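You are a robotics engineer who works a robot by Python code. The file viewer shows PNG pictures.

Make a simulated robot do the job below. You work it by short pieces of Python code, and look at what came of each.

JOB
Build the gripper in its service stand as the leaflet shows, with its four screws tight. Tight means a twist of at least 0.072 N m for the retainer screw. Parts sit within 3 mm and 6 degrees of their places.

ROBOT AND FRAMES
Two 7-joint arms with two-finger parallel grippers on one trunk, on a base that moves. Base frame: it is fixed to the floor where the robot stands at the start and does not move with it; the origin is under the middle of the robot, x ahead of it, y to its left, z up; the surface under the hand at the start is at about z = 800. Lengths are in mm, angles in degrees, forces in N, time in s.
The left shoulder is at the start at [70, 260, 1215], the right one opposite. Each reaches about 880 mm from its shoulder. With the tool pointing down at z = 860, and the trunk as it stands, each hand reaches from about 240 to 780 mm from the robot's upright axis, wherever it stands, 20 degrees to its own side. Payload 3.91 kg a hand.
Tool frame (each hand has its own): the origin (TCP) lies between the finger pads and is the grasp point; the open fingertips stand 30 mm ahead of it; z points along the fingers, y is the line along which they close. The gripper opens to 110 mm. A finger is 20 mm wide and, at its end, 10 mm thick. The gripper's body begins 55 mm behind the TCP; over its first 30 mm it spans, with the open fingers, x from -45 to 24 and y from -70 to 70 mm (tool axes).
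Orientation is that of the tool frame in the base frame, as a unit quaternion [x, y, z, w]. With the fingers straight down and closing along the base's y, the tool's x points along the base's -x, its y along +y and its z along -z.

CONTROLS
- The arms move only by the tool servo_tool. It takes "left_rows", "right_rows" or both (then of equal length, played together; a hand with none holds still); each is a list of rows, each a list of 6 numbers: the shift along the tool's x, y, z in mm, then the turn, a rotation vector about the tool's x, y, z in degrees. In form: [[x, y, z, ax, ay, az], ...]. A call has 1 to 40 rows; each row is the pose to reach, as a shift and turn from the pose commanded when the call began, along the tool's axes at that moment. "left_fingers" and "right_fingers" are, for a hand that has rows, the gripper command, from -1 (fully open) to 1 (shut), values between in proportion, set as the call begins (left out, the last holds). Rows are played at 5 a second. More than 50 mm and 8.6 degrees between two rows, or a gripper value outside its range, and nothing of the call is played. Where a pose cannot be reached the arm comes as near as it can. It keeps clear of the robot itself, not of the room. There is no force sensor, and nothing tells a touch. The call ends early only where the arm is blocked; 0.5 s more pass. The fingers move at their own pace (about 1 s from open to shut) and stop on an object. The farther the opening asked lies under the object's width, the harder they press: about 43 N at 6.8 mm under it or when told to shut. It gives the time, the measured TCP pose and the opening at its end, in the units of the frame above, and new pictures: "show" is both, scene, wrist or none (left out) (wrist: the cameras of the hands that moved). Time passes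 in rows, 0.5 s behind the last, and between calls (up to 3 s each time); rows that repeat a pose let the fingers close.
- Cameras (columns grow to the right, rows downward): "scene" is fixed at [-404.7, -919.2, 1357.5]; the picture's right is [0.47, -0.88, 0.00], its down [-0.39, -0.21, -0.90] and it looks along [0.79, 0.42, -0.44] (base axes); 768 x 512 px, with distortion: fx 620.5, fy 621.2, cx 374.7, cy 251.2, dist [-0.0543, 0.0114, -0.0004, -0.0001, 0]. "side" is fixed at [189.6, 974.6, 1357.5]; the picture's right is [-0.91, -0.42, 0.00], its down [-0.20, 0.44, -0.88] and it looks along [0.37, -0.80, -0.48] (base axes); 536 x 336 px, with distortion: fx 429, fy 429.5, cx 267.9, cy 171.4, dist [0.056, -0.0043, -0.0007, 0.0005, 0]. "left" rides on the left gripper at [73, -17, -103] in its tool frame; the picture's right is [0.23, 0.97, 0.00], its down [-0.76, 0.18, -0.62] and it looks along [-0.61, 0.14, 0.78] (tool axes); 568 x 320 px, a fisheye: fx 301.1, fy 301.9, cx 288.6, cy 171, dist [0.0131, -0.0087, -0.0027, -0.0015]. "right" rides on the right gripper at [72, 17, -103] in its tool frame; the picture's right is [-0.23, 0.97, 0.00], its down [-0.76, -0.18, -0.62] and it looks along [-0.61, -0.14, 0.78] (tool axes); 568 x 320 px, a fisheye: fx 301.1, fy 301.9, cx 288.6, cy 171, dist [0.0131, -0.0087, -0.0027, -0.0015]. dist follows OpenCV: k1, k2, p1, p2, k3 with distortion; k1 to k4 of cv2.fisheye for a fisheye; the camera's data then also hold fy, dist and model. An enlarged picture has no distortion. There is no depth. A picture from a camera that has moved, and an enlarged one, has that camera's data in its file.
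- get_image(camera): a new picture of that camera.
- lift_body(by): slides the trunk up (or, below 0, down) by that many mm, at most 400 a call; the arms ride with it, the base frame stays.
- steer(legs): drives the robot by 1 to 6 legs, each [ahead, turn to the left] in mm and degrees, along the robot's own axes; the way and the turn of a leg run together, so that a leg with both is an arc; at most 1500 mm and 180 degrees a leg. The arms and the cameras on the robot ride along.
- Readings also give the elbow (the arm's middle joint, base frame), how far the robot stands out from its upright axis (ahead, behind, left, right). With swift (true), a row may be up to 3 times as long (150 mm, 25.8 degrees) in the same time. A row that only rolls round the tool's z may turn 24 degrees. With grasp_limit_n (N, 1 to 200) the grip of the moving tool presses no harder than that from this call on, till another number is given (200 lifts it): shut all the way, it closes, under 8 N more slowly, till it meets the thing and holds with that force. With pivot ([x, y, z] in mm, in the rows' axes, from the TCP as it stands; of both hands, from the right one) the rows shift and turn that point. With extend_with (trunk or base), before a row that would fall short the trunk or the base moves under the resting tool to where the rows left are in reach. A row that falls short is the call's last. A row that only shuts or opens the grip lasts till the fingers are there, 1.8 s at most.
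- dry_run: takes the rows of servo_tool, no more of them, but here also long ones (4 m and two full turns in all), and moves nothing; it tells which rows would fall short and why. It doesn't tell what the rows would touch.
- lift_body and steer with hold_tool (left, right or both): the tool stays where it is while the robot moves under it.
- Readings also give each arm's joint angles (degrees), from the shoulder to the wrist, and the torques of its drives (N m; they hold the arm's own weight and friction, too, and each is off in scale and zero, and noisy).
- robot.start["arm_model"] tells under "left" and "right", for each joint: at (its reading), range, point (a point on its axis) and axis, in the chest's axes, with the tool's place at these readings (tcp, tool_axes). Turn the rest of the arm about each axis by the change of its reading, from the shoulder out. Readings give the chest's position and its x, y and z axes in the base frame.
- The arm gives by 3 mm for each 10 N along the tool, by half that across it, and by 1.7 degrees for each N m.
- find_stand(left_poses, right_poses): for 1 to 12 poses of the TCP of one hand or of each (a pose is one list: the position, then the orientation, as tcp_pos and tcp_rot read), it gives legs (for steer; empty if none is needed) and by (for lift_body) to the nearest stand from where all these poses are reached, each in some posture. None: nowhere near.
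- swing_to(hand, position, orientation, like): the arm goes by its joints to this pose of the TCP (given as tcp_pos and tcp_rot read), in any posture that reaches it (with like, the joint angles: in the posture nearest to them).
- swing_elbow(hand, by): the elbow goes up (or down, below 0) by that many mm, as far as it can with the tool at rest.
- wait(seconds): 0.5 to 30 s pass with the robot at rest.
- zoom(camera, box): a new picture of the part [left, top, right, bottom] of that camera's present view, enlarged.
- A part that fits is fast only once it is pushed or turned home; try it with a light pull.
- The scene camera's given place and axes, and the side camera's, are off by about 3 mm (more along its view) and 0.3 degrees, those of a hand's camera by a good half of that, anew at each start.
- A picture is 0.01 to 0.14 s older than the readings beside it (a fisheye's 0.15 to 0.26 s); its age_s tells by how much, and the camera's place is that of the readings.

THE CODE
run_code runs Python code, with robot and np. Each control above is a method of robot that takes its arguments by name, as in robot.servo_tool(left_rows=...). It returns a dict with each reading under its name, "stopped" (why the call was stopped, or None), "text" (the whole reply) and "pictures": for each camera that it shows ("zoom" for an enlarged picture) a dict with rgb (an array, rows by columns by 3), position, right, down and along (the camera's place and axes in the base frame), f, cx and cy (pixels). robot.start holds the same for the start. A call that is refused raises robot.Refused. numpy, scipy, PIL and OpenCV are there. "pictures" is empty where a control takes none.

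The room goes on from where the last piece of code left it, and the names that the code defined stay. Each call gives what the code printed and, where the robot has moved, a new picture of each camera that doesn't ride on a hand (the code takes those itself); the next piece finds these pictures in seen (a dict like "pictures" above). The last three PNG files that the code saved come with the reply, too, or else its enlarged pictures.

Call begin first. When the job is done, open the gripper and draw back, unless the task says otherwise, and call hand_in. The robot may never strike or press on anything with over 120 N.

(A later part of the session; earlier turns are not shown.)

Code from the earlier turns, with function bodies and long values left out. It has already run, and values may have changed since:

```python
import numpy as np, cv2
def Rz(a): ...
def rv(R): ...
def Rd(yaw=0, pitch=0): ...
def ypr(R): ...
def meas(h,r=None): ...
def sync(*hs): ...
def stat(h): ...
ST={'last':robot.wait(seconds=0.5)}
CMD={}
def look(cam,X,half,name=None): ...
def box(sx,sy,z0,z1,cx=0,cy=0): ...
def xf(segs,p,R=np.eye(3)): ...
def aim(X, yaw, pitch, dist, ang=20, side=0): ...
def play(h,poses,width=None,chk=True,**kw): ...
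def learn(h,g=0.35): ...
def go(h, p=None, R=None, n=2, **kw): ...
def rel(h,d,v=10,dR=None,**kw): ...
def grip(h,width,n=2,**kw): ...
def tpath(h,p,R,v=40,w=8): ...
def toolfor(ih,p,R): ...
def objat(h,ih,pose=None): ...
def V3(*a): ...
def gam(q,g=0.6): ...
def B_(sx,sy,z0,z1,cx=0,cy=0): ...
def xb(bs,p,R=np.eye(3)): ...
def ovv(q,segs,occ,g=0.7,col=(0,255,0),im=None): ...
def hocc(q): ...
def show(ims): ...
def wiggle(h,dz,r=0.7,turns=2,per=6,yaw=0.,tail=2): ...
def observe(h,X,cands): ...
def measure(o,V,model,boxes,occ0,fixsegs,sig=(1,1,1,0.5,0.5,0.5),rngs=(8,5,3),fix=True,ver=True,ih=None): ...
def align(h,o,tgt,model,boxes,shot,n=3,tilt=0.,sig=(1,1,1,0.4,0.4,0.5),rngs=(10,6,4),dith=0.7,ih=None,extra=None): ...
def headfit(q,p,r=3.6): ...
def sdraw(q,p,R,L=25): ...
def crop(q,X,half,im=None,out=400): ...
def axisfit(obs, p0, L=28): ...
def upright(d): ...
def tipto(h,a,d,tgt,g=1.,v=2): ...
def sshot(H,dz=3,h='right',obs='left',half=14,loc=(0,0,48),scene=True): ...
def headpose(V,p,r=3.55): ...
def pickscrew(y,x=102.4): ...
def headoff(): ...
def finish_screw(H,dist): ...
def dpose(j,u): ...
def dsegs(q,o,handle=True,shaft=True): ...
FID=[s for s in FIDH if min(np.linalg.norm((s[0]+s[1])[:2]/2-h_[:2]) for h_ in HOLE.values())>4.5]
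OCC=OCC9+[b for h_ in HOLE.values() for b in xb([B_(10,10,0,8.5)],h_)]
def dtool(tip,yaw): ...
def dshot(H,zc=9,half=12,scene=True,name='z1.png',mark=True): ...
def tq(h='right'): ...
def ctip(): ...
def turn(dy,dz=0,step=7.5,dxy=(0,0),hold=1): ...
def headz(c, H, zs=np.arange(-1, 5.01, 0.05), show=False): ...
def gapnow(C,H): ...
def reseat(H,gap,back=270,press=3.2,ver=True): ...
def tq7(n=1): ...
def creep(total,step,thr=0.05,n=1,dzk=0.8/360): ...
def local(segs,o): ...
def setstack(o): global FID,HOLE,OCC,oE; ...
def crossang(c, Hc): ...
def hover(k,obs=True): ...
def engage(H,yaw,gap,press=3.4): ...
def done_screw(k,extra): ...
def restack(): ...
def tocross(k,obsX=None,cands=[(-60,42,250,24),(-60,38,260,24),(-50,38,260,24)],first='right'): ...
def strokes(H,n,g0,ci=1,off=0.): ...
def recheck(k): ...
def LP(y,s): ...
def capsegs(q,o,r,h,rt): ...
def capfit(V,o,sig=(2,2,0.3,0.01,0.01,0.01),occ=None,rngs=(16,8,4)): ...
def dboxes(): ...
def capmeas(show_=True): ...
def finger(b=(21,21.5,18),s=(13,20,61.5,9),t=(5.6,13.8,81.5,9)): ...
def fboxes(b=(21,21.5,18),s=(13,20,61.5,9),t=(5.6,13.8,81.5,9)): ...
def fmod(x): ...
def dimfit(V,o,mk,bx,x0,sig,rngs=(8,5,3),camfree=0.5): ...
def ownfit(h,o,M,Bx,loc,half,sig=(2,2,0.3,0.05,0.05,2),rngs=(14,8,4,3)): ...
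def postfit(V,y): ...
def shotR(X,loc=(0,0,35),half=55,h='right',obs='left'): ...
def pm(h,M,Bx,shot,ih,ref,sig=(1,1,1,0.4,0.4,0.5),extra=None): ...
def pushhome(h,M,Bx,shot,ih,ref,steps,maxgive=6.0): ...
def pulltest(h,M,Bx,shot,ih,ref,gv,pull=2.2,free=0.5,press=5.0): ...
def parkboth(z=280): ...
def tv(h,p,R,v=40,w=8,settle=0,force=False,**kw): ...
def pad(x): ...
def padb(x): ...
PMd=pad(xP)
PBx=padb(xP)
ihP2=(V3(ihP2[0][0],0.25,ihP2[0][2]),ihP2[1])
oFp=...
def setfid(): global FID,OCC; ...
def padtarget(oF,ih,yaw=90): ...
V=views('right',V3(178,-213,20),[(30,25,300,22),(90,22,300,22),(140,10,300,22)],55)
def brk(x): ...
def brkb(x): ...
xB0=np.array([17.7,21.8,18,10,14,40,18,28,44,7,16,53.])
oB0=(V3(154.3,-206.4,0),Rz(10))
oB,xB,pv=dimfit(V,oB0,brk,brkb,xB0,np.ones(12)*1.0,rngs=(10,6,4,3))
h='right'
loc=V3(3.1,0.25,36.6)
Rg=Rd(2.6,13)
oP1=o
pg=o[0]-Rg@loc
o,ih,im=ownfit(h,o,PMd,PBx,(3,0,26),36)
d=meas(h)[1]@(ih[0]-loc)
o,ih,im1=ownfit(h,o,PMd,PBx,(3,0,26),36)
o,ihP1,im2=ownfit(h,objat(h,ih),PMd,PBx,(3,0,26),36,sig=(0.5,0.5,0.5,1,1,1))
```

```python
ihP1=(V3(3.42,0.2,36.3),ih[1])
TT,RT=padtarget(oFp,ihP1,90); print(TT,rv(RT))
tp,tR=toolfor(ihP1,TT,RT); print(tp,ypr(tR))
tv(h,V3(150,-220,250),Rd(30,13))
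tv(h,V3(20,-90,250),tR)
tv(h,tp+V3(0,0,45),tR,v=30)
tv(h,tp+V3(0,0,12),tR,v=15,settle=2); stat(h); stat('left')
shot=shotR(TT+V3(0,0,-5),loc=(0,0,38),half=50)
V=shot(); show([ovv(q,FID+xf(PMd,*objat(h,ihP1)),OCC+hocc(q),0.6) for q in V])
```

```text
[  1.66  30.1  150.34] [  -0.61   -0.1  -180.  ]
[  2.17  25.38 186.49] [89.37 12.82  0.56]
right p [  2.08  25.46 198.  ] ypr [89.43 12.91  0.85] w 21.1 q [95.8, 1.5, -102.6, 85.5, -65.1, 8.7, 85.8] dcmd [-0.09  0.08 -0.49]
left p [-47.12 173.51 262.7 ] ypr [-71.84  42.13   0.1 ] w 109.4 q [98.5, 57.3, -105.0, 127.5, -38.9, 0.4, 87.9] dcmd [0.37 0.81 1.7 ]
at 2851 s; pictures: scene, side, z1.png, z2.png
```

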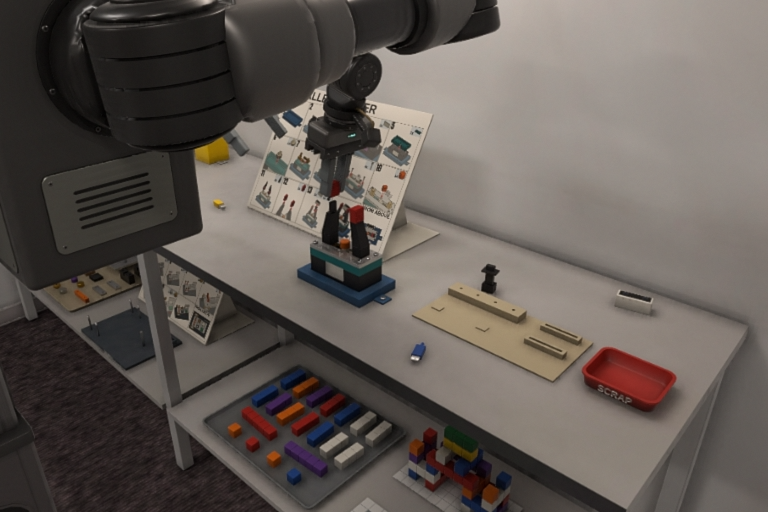

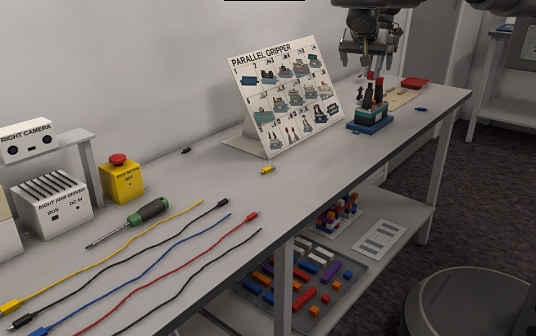

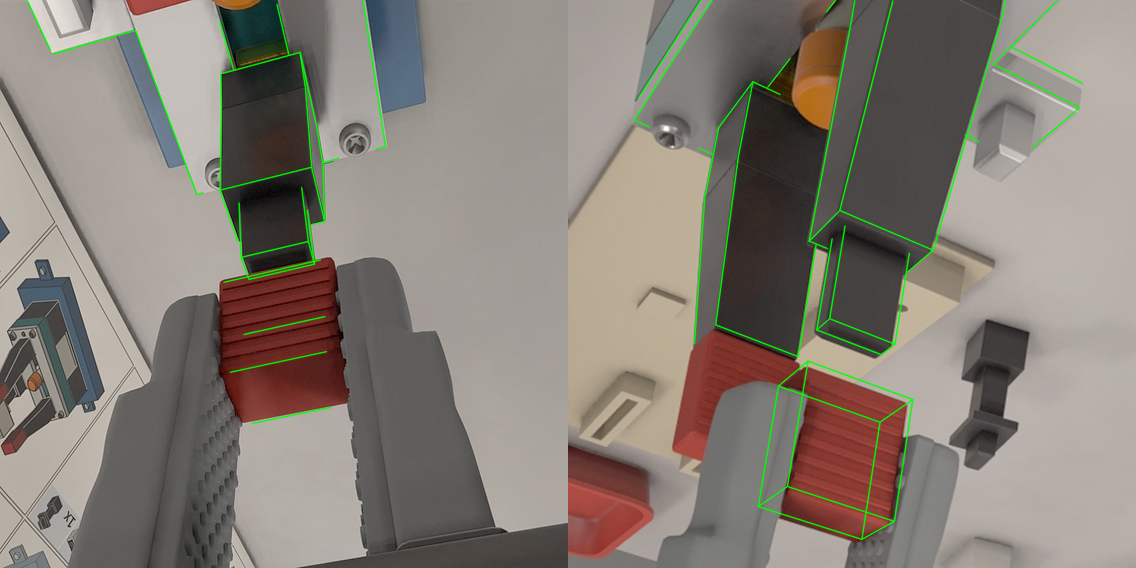

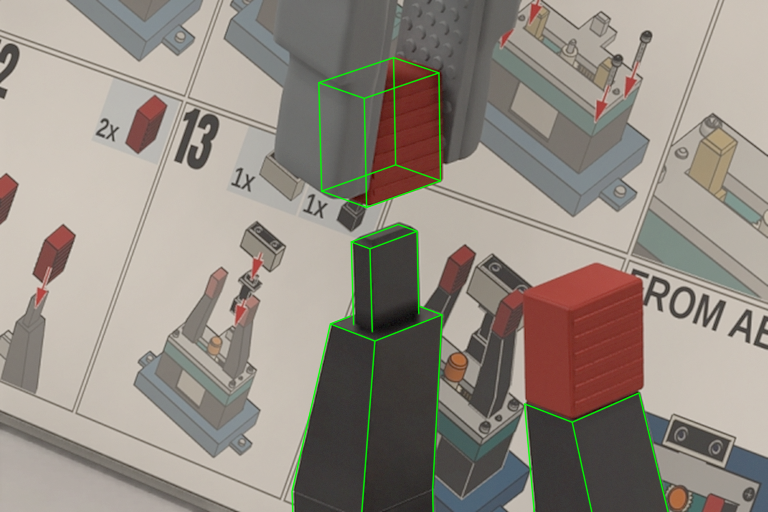

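```python
tv(h,tp+V3(0,0,3.5),tR,v=6,settle=2)
tgt=(TT+V3(0,0,3.5),RT); ref=(TT,RT)
r=align(h,tgt,tgt,PMd,PBx,shot,n=3,tilt=1.0,ih=ihP1)
stat(h)
```

```text
pose [  2.28  29.43 152.24] [  0.21   0.61 179.48] fit moved [-0.25 -0.33  0.48]
pose [  1.43  29.96 154.86] [  1.24   0.27 179.77] fit moved [-0.18 -0.48  0.71]
pose [  1.64  30.16 155.57] [  -0.84   -0.02 -179.58] fit moved [-0.18 -0.49  0.72]
ALIGN scatter [0.07 0.1  0.2 ] tilt left [ 0. -0. -0.]
right p [  1.91  25.32 191.8 ] ypr [89.95 13.44  0.53] w 21.1 q [95.1, 1.4, -103.8, 85.5, -63.5, 7.9, 85.2] dcmd [ 0.2  -0.55  0.51]
at 2857 s; pictures: scene, side, z1.png, z2.png
```

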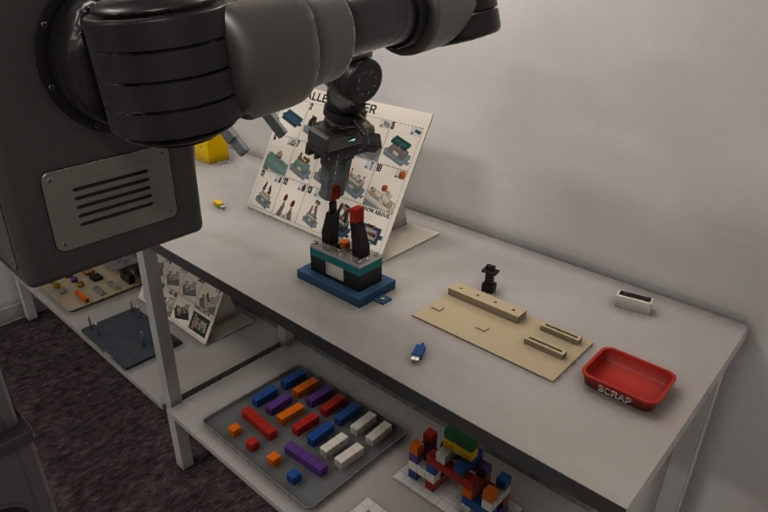

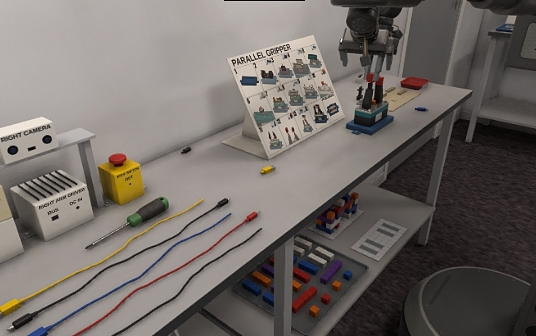

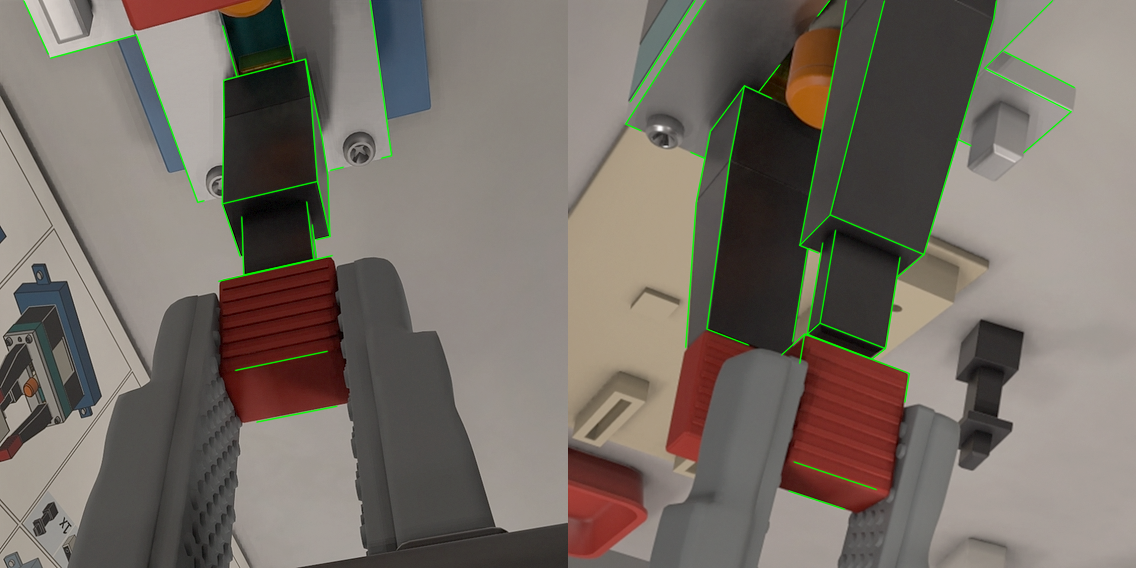

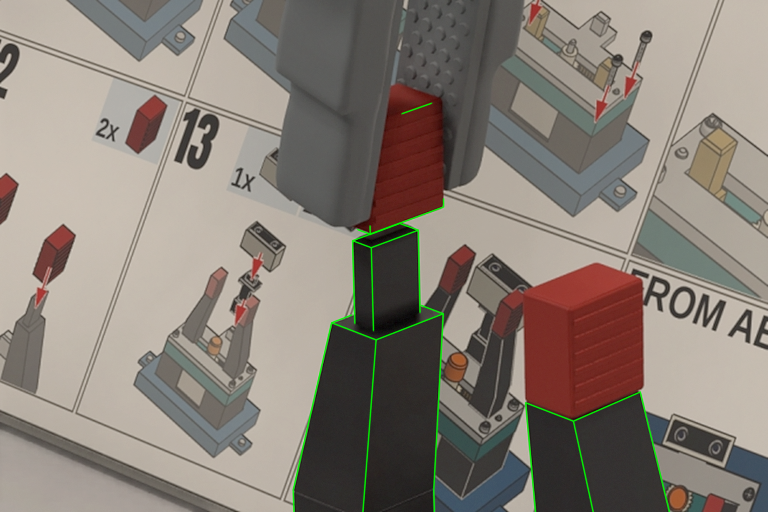

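```python
o,gv=pm(h,PMd,PBx,shot,ihP1,ref)
wiggle(h,8,r=0.35,turns=3)
o,gv=pm(h,PMd,PBx,shot,ihP1,ref)
if gv[2]<1.5:
    o,gv=pushhome(h,PMd,PBx,shot,ihP1,ref,[4,4,3,2,2],maxgive=1.8)
```

```text
part-ref [0.08 0.29 3.97] rot [-0.13  0.14  0.54] | give [0.08 0.29 0.47] tq1 23.3
wiggle dev [-0.8   0.12  0.21] [ 0.03 -0.15  0.07]
part-ref [-0.55  0.09 -4.13] rot [0.17 0.05 0.54] | give [-0.55  0.09  0.37] tq1 23.1
part-ref [-0.61 -0.24 -8.65] rot [0.23 0.1  0.35] | give [-0.61 -0.24 -0.15] tq1 23.2
part-ref [ -0.44   0.21 -12.38] rot [0.13 0.13 0.29] | give [-0.44  0.21  0.12] tq1 23.6
part-ref [ -0.6    0.11 -15.46] rot [0.02 0.02 0.42] | give [-0.6   0.11  0.04] tq1 23.2
part-ref [ -0.25   0.4  -18.16] rot [ 0.11 -0.05  0.32] | give [-0.25  0.4  -0.66] tq1 23.1
part-ref [ -0.12   0.27 -18.84] rot [ 0.06 -0.17  0.53] | give [-0.12  0.27  0.66] tq1 22.4
at 2870 s; pictures: scene, side, z1.png, z2.png
```

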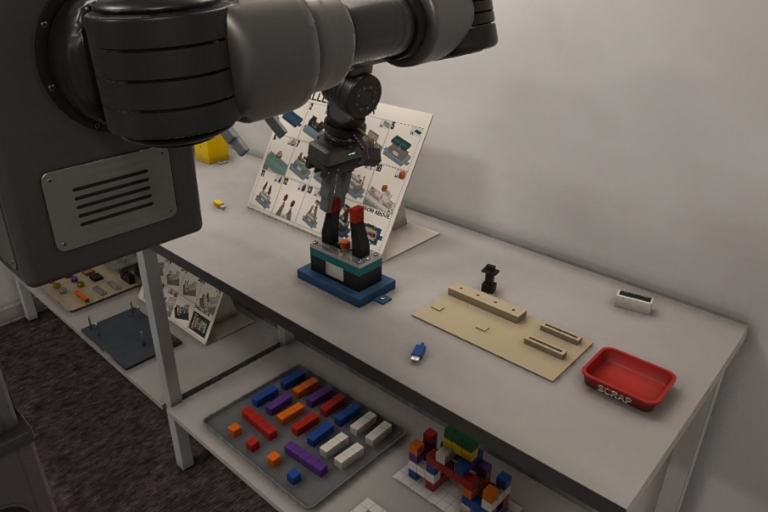

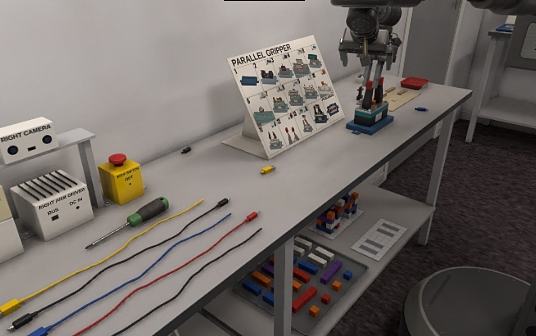

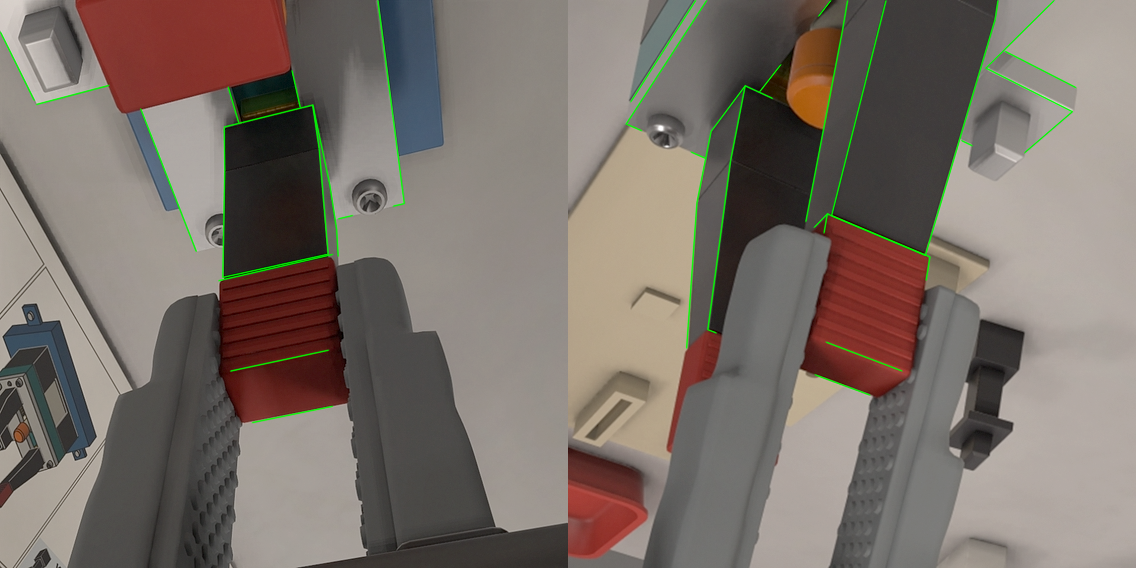

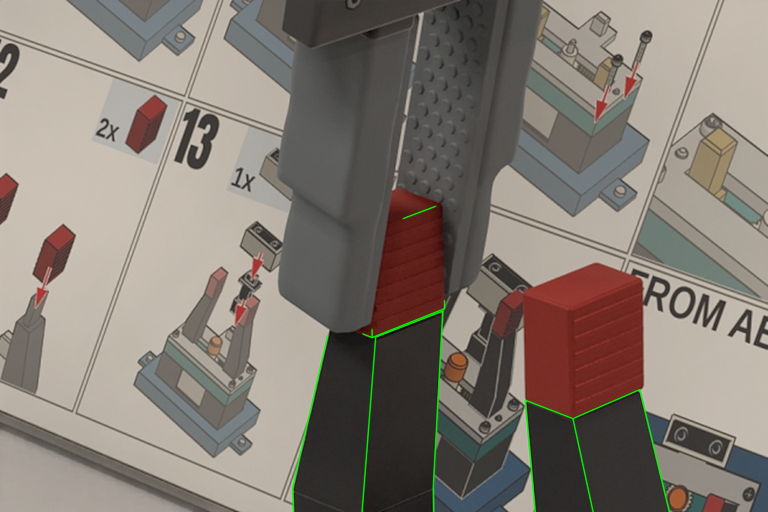

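```python
o,gv=pushhome(h,PMd,PBx,shot,ihP1,ref,[2,2.5],maxgive=6)
rel(h,(0,0,gv[2]-0.3),v=1.5); o,gv=pm(h,PMd,PBx,shot,ihP1,ref)
for k in range(3):
    rel(h,(0,0,0.7),v=1); o,gv=pm(h,PMd,PBx,shot,ihP1,ref)
```

```text
part-ref [ -0.1    0.37 -18.92] rot [ 0.17 -0.23  0.44] | give [-0.1   0.37  2.58] tq1 20.8
part-ref [ -0.12   0.37 -19.  ] rot [ 0.2  -0.38  0.56] | give [-0.12  0.37  5.  ] tq1 17.9
part-ref [ -0.01   0.26 -18.82] rot [-0.1  -0.22  0.38] | give [-0.01  0.26  0.47] tq1 22.8
part-ref [ -0.07   0.31 -18.81] rot [ 0.01 -0.24  0.5 ] | give [-0.07  0.31 -0.21] tq1 22.9
part-ref [ -0.55  -0.47 -17.81] rot [ 0.41 -0.15  0.19] | give [-0.55 -0.47  0.09] tq1 23.1
part-ref [ -0.59   0.02 -16.87] rot [ 0.18 -0.22  0.23] | give [-0.59  0.02  0.32] tq1 23.1
at 2877 s; pictures: scene, side, z1.png, z2.png
```

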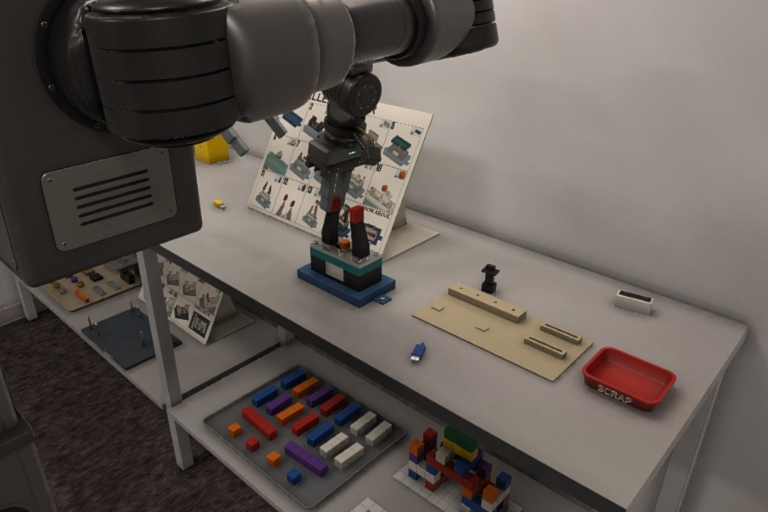

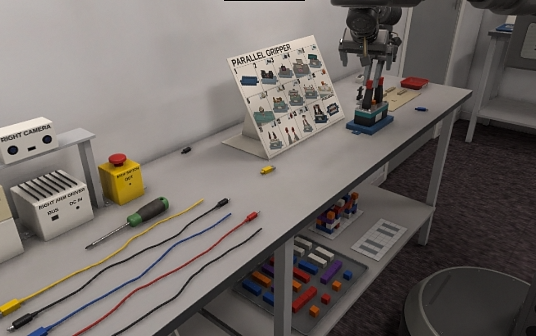

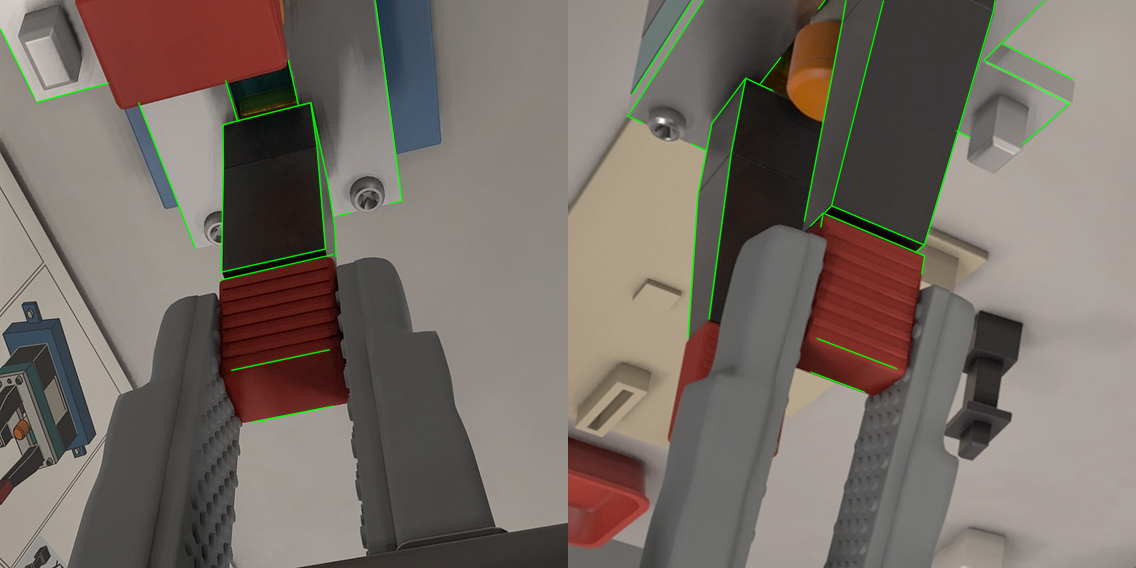

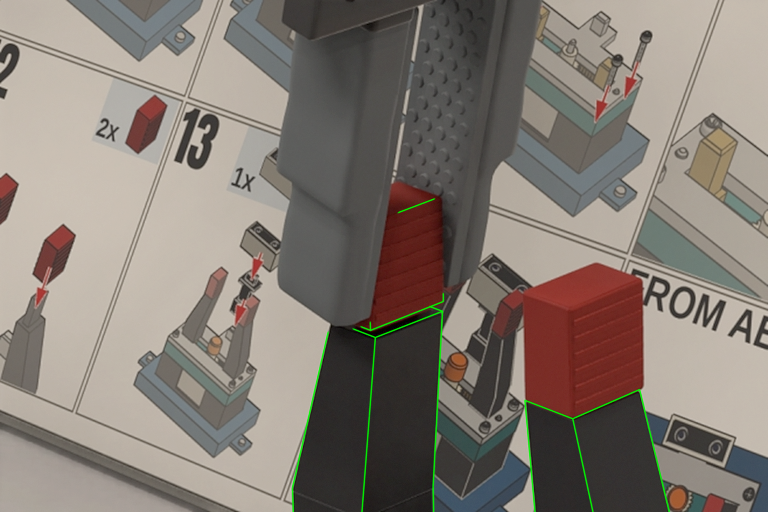

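```python
def pm2():
    o,V,ims=measure(objat(h,ihP1),shot(),PMd,PBx,OCC,FID,sig=(1,1,1,0.4,0.4,0.5),rngs=(10,6,4),ih=ihP1,ver=False)
    oc=objat(h,ST['ihc'],CMD[h]); 
    print('cmd z %.2f'%(oc[0][2]-ref[0][2]),'part',o[0]-ref[0],'meas-cmd',meas(h)[0]-CMD[h][0],'tq %.2f'%tq(h)[0]); return o,o[0]-oc[0]
for k in range(6):
    rel(h,(0,0,-0.4),v=1); o,gv=pm2()
rel(h,(0,0,-4.5),v=1.5); o,gv=pm2()
rel(h,(0,0,gv[2]-0.5),v=1.5); o,gv=pm2()
for k in range(10):
    rel(h,(0,0,0.25),v=1); o,gv=pm2()
```

```text
cmd z -17.60 part [ -0.53  -0.09 -16.94] meas-cmd [-0.61 -0.24 -0.79] tq 23.18
cmd z -18.00 part [ -0.47   0.19 -17.12] meas-cmd [-0.46  0.   -0.59] tq 23.02
cmd z -18.40 part [ -0.41   0.44 -17.39] meas-cmd [-0.32  0.24 -0.39] tq 23.07
cmd z -18.80 part [ -0.39   0.39 -17.34] meas-cmd [-0.3   0.15  0.01] tq 23.16
cmd z -19.20 part [ -0.91  -0.13 -18.78] meas-cmd [-0.03 -0.09  0.31] tq 23.12
cmd z -19.60 part [ -0.81  -0.   -18.85] meas-cmd [0.02 0.13 0.71] tq 22.81
cmd z -24.10 part [ -0.7    0.07 -18.92] meas-cmd [0.21 0.18 5.01] tq 18.06
cmd z -19.42 part [ -0.84  -0.04 -18.85] meas-cmd [-0.15 -0.02  0.43] tq 21.40
fixcam right [ 0.46  0.18 -2.53  0.03 -0.02 -0.02] 0.35 58
cmd z -19.17 part [ -0.82   0.04 -18.82] meas-cmd [0.02 0.13 0.28] tq 22.91
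cmd z -18.92 part [ -0.83   0.07 -18.81] meas-cmd [0.02 0.13 0.03] tq 22.90
cmd z -18.67 part [ -0.01   0.61 -18.66] meas-cmd [-0.06  0.83 -0.52] tq 22.91
cmd z -18.42 part [  0.05   0.59 -18.69] meas-cmd [-0.06  0.83 -0.77] tq 22.94
cmd z -18.17 part [ -0.04   0.75 -18.04] meas-cmd [-0.71  0.14 -0.52] tq 23.40
cmd z -17.92 part [ -0.     0.71 -17.99] meas-cmd [-0.71  0.14 -0.67] tq 23.22
cmd z -17.67 part [ -0.43   0.29 -18.21] meas-cmd [ 0.22 -0.23  0.28] tq 23.03
cmd z -17.42 part [ -0.51   0.23 -17.1 ] meas-cmd [-0.82  0.94 -0.37] tq 23.13
cmd z -17.17 part [ -0.49   0.19 -17.14] meas-cmd [-0.79  0.84 -0.72] tq 23.16
cmd z -16.92 part [ -0.46   0.19 -17.14] meas-cmd [-0.79  0.84 -0.97] tq 23.13
at 2898 s; pictures: scene, side, 4305_zoom.png, 4306_zoom.png, 4307_zoom.png
```

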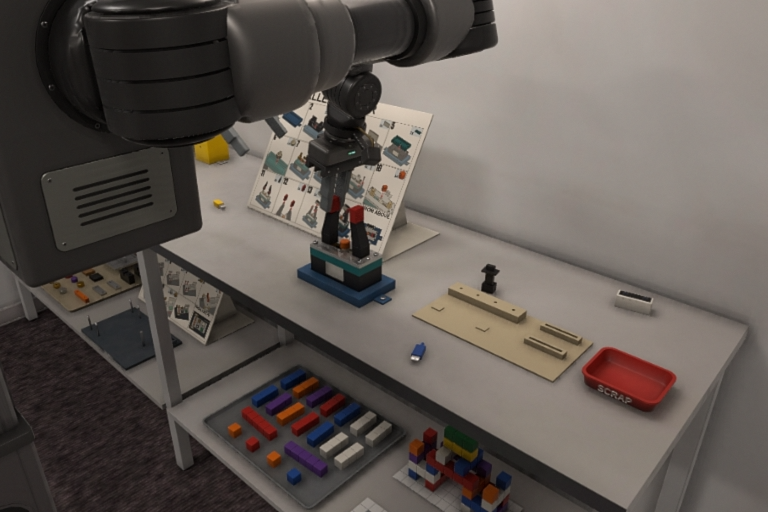

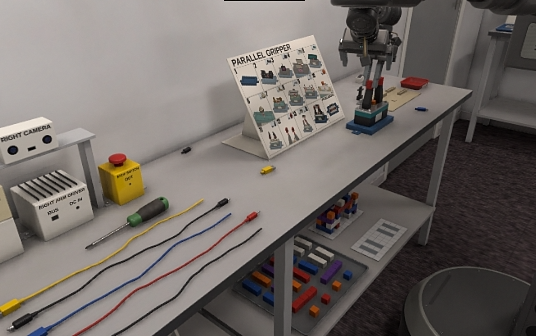

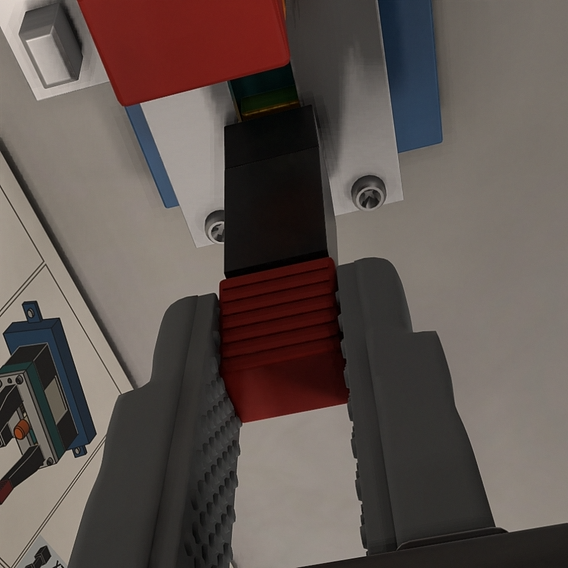

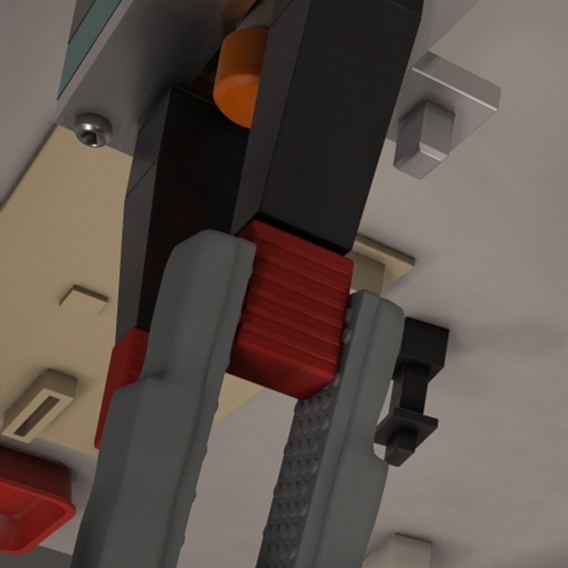

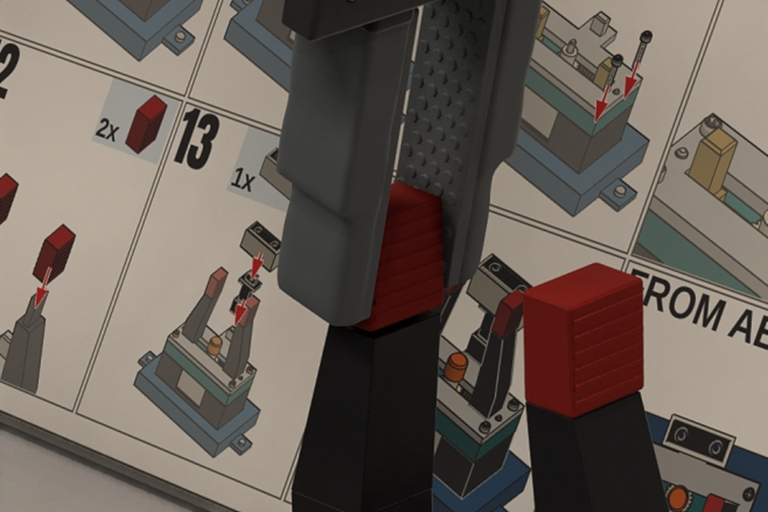

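```python
rel(h,(0.3,0,-2.6),v=1.5); o,gv=pm2()
for k in range(4):
    rel(h,(0,0,-2.8),v=2); o,gv=pm2()
    oo,ihx,im=ownfit(h,objat(h,ihP1),PMd,PBx,(3,0,26),36,sig=(0.5,0.5,0.5,0.3,0.3,0.3))
    if abs(ihx[0][2]-ihP1[0][2])>1.2: print('slip'); break
go(h,n=5)
o,gv=pm(h,PMd,PBx,shot,ihP1,ref)
```

```text
cmd z -19.52 part [ -0.01   0.51 -18.68] meas-cmd [-0.96  0.36 -0.17] tq 21.76
cmd z -22.32 part [  0.06   0.37 -18.84] meas-cmd [-0.74 -0.1   2.53] tq 19.86
fit d [ 0.   -0.08  0.03 -0.21  0.05 -0.06] n 24 med 0.32 inl 1.00
in hand [ 3.15  0.35 36.71] rot [10.57 10.48 89.27]
cmd z -25.12 part [  0.02   0.45 -18.84] meas-cmd [-0.81  0.19  5.33] tq 17.08
fit d [ 0.   -0.06  0.02 -0.21  0.06 -0.06] n 24 med 0.33 inl 1.00
in hand [ 3.15  0.36 36.7 ] rot [10.55 10.53 89.25]
cmd z -27.92 part [  0.09   0.64 -18.93] meas-cmd [-0.84  0.29  8.03] tq 15.09
fit d [ 0.   -0.07  0.03 -0.19  0.05 -0.06] n 24 med 0.30 inl 1.00
in hand [ 3.15  0.36 36.72] rot [10.53 10.59 89.25]
cmd z -30.72 part [ -0.06   0.68 -18.89] meas-cmd [-1.16  0.31 10.83] tq 11.06
fit d [ 0.   -0.03 -0.01 -0.17  0.04 -0.05] n 24 med 0.25 inl 1.00
in hand [ 3.2   1.15 36.64] rot [10.58 10.57 89.37]
DEVIATION [-1.16  0.31 10.83] [ 0.33 -0.51 -0.07] [92.2, 1.2, -104.5, 83.9, -62.3, 5.6, 83.5]
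Traceback (most recent call last):
  File "code250", line 7, in <module>
    go(h,n=5)
    ~~^^^^^^^
RuntimeError: deviation
at 2905 s; pictures: scene, side, 4335_zoom.png, 4336_zoom.png, 4337_zoom.png
```

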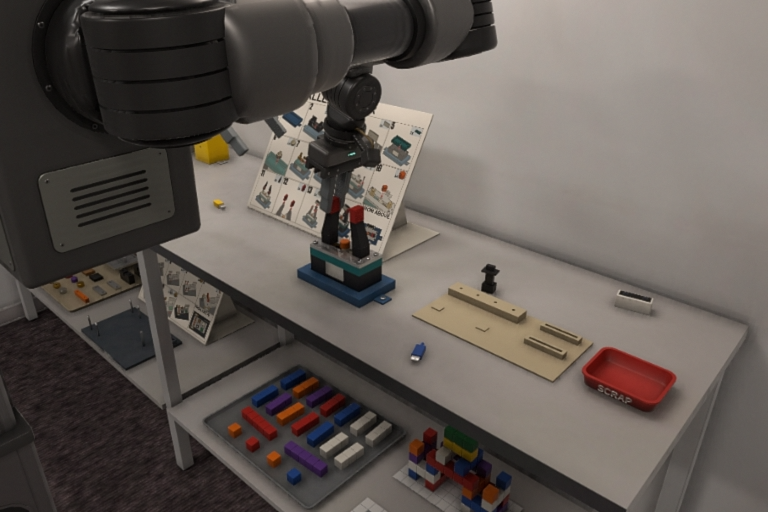

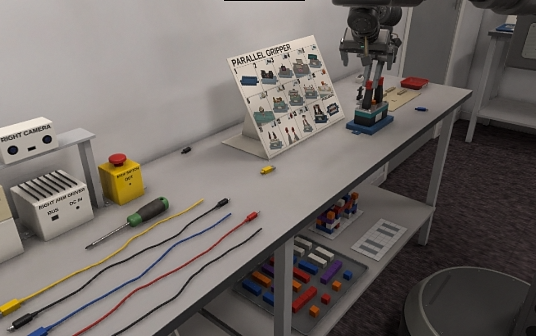

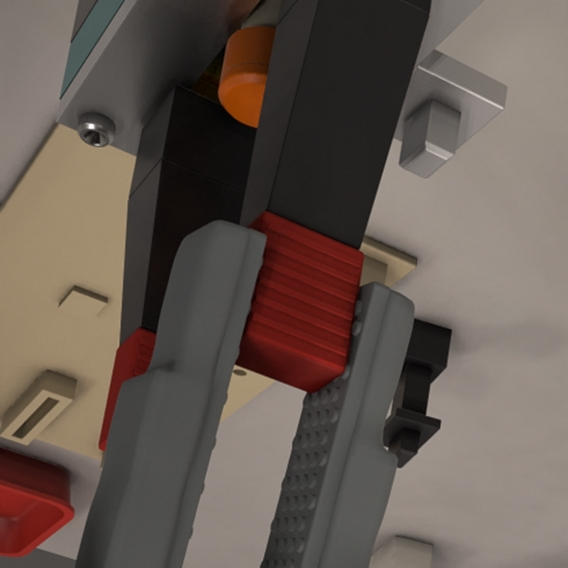

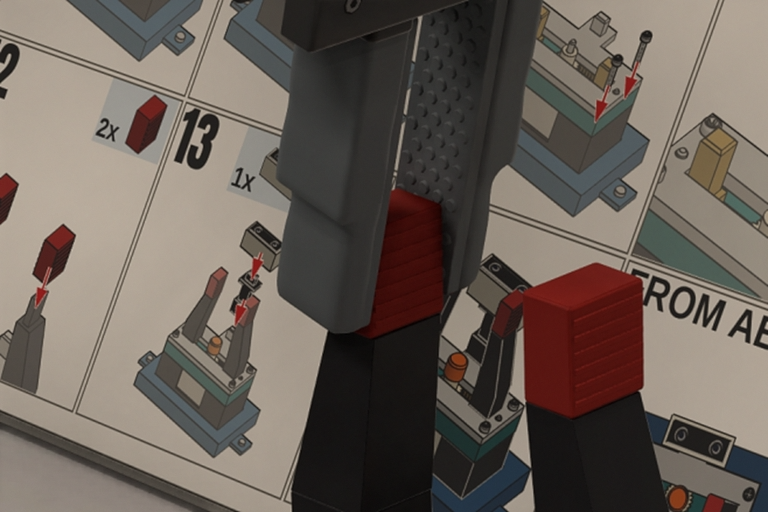

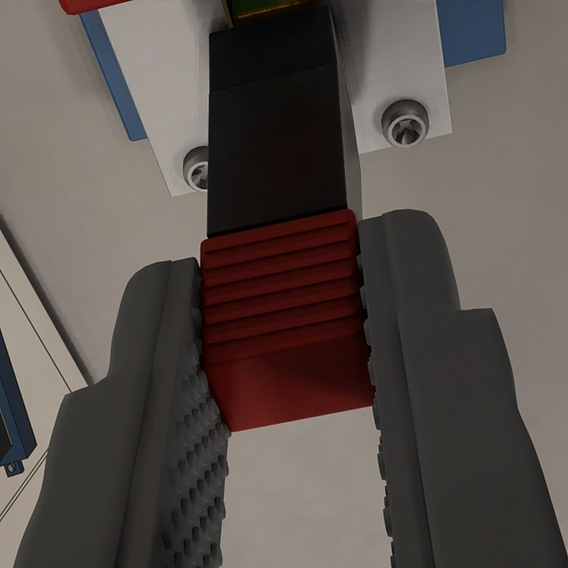

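```python
stat(h); print(tq(h)); print(CMD[h][0], ypr(CMD[h][1]))
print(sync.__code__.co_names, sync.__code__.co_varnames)
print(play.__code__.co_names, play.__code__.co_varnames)
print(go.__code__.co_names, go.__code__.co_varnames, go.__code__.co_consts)
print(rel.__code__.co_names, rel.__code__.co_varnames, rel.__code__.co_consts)
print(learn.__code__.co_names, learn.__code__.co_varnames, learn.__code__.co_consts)
```

```text
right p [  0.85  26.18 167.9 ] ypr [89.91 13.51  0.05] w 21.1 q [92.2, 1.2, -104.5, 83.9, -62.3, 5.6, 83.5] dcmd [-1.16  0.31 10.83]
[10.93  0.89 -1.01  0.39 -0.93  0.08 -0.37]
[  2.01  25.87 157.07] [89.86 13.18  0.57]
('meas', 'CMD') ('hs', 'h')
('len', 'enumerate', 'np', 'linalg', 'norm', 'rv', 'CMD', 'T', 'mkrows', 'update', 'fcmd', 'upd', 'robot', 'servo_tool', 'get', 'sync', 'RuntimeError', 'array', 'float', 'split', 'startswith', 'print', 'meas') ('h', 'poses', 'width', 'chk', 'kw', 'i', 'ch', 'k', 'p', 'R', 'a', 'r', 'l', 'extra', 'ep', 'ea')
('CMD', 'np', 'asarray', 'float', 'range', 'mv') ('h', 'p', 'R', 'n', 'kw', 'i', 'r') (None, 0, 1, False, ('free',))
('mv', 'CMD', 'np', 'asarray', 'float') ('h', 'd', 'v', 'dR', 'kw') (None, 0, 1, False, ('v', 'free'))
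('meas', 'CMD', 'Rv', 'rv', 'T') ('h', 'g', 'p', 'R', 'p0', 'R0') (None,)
at 2905 s; pictures: none, as the robot has not moved
```

```python
rel(h,(0,0,11.2),v=4); o,gv=pm2()
for k in range(3):
    rel(h,(0,0,0.8),v=1); o,gv=pm2()
```

```text
cmd z -19.52 part [ -0.59   0.38 -18.81] meas-cmd [-1.58 -0.84  0.63] tq 21.55
cmd z -18.72 part [ -0.54   0.36 -18.77] meas-cmd [-1.48 -0.81 -0.07] tq 23.06
cmd z -17.92 part [ -0.58   0.29 -18.8 ] meas-cmd [-1.38 -0.78 -0.87] tq 22.82
cmd z -17.12 part [ -0.63   0.5  -17.82] meas-cmd [-0.94  0.68 -1.07] tq 23.03
at 2910 s; pictures: scene, side, 4357_zoom.png, 4358_zoom.png, 4359_zoom.png
```

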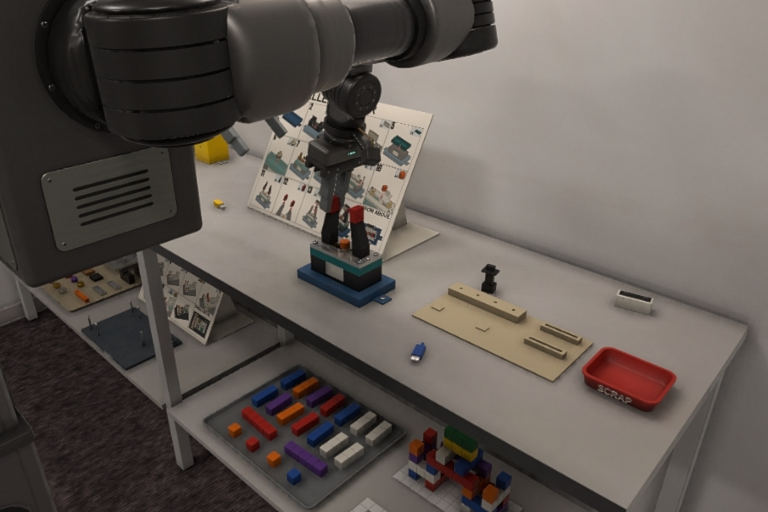

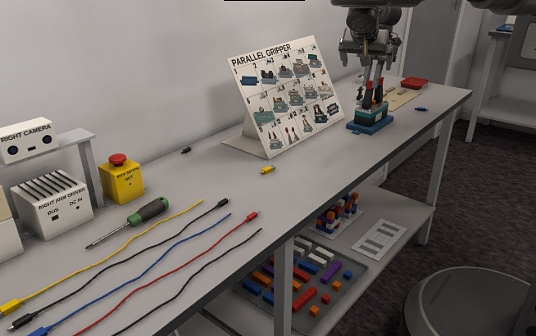

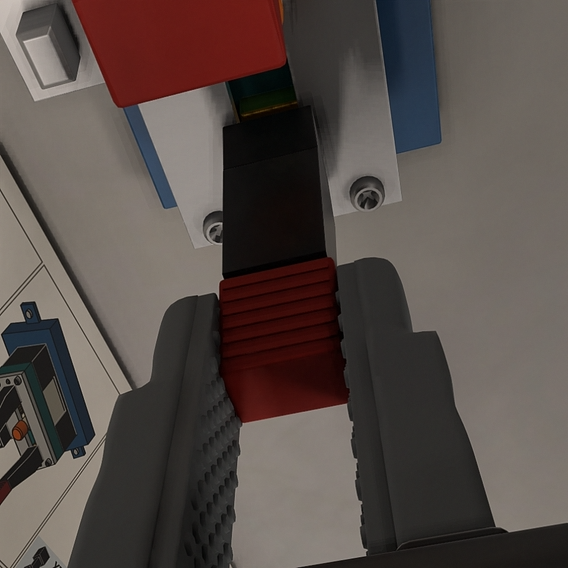

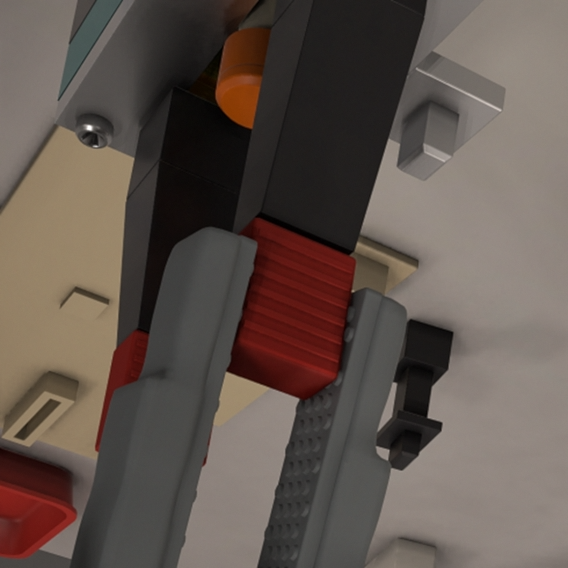

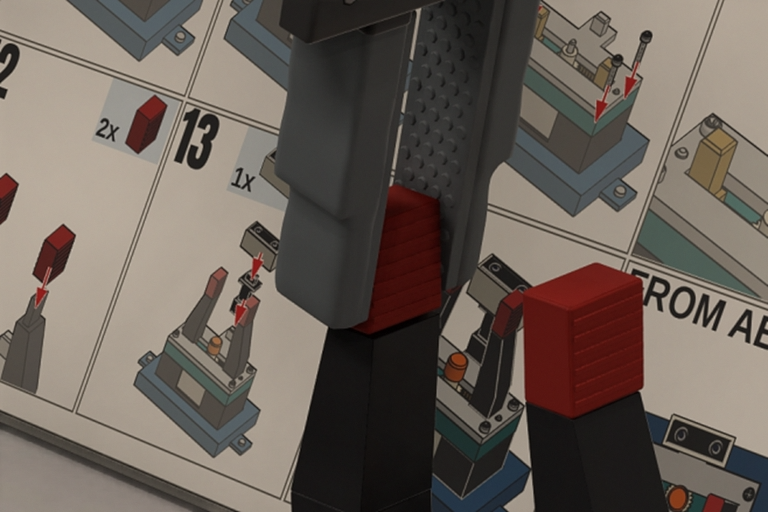

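```python
rel(h,(0,0,24),v=6); rel(h,(0,-10,60),v=30)
for P,R in [(V3(-20,-20,330),Rd(95,80)),(V3(-20,-20,330),Rd(95,70)),(V3(-20,0,340),Rd(90,60))]:
    print(tpath(h,P,R,40,8)[:4])
q=look('left',V3(0,30,150),50); print(q['position'], q['along'])
```

```text
(np.float64(85.24511642339087), np.float64(21.187863432706074), np.float64(6.799353977460749e-13), array([ 73.75,  37.53, -82.58, 106.93, -18.29,  23.19,  71.08]))
(np.float64(85.19468254858265), np.float64(20.90961972437654), np.float64(3.9549047623639226e-13), array([ 80.77,  36.42, -85.02, 107.99, -26.11,  19.8 ,  74.17]))
(np.float64(84.07434505525384), np.float64(21.055082606118077), np.float64(2.8809323360699894e-13), array([ 87.67,  32.12, -85.82, 110.69, -34.11,   9.97,  83.24]))
[-99.9  284.09 288.89] [ 0.44 -0.88 -0.18]
at 2913 s; pictures: scene, side, 4364_zoom.png
```

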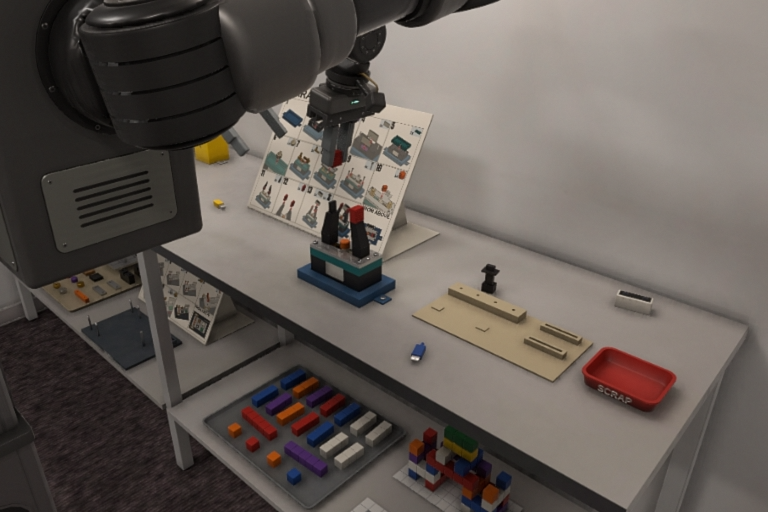

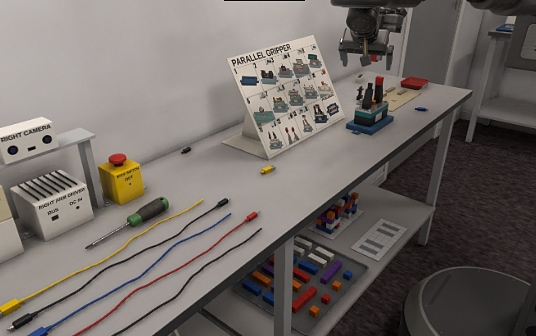

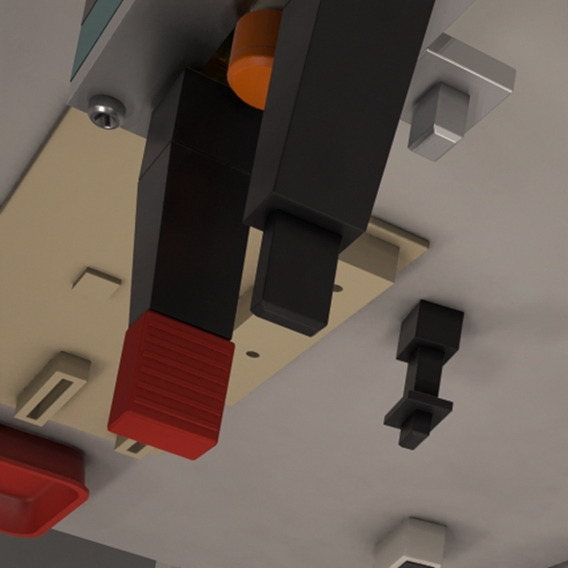

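```python
tv(h,V3(-15,10,335),Rd(95,30))
tv(h,V3(-20,20,335),Rd(105,88),settle=2); stat(h)
o=objat(h,ihP1)
q=look('left',o[0],22)
show([gam(q['rgb'],0.5)])
```

```text
right p [-19.73  19.9  335.4 ] ypr [108.33  88.16  -3.63] w 21.1 q [67.6, 28.3, -74.9, 96.0, -23.3, 35.9, 64.5] dcmd [ 0.27 -0.1   0.4 ]
at 2919 s; pictures: scene, side, z1.png
```

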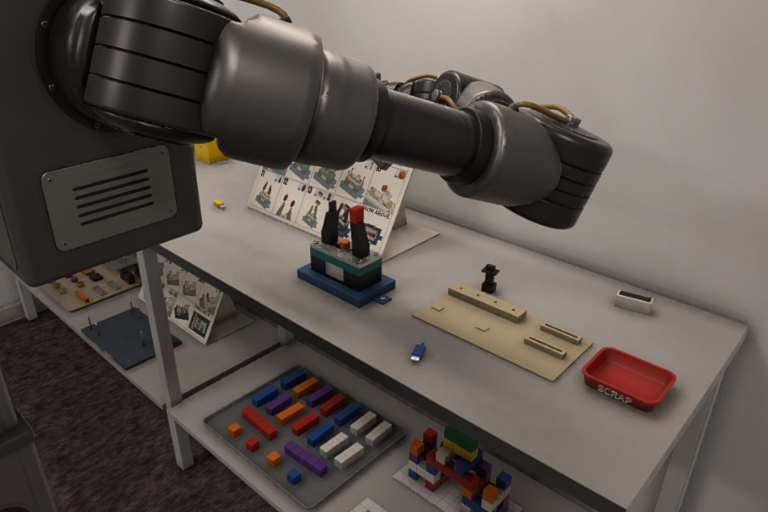

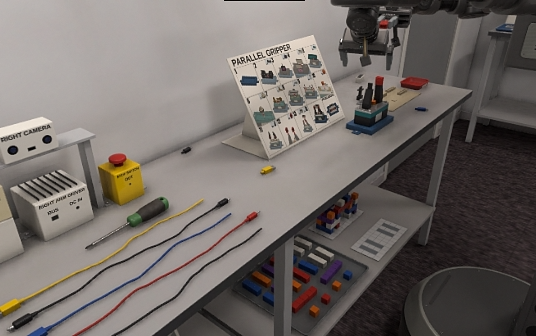

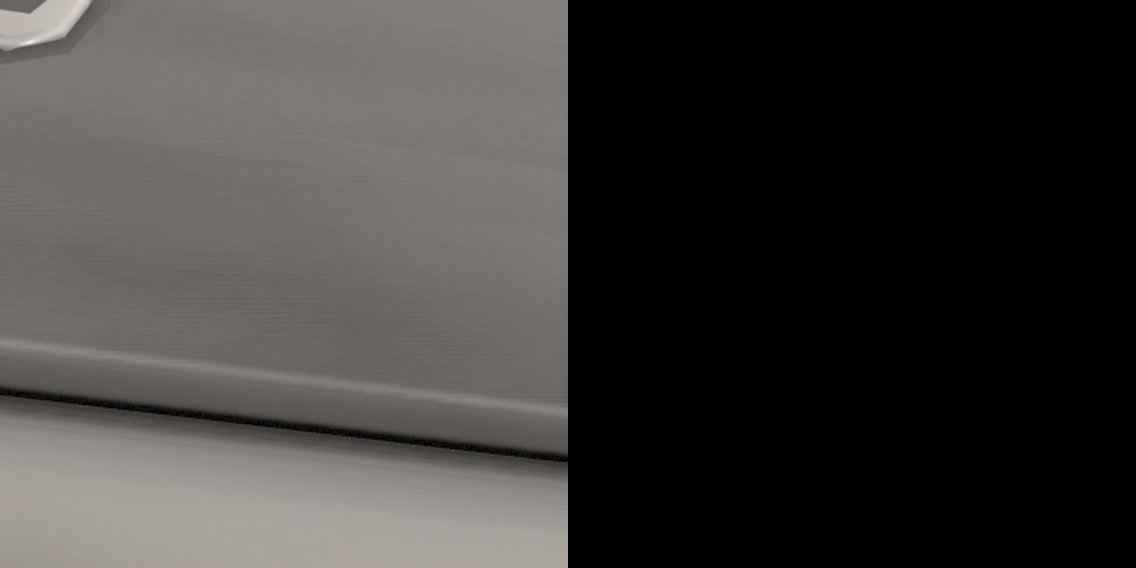

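```python
for c in [(-72,78,270,15),(-72,70,270,10)]:
    print(aim(o[0],*c)[0])
observe('left',o[0],[(-72,78,270,15),(-72,70,270,10)]); stat('left')
q=look('left',o[0],22)
show([gam(q['rgb'],0.5)])
```

```text
[-76.65 201.22 365.7 ]
[-73.74 192.26 410.13]
observer (-72, 78, 270, 15) [-76.65 201.22 365.7 ]
left p [-75.32 203.49 365.6 ] ypr [-72.54  77.94   0.46] w 109.4 q [86.3, 78.3, -98.0, 131.9, -7.0, 16.0, 77.4] dcmd [ 0.4   0.68 -0.03]
at 2921 s; pictures: scene, side, z1.png
```

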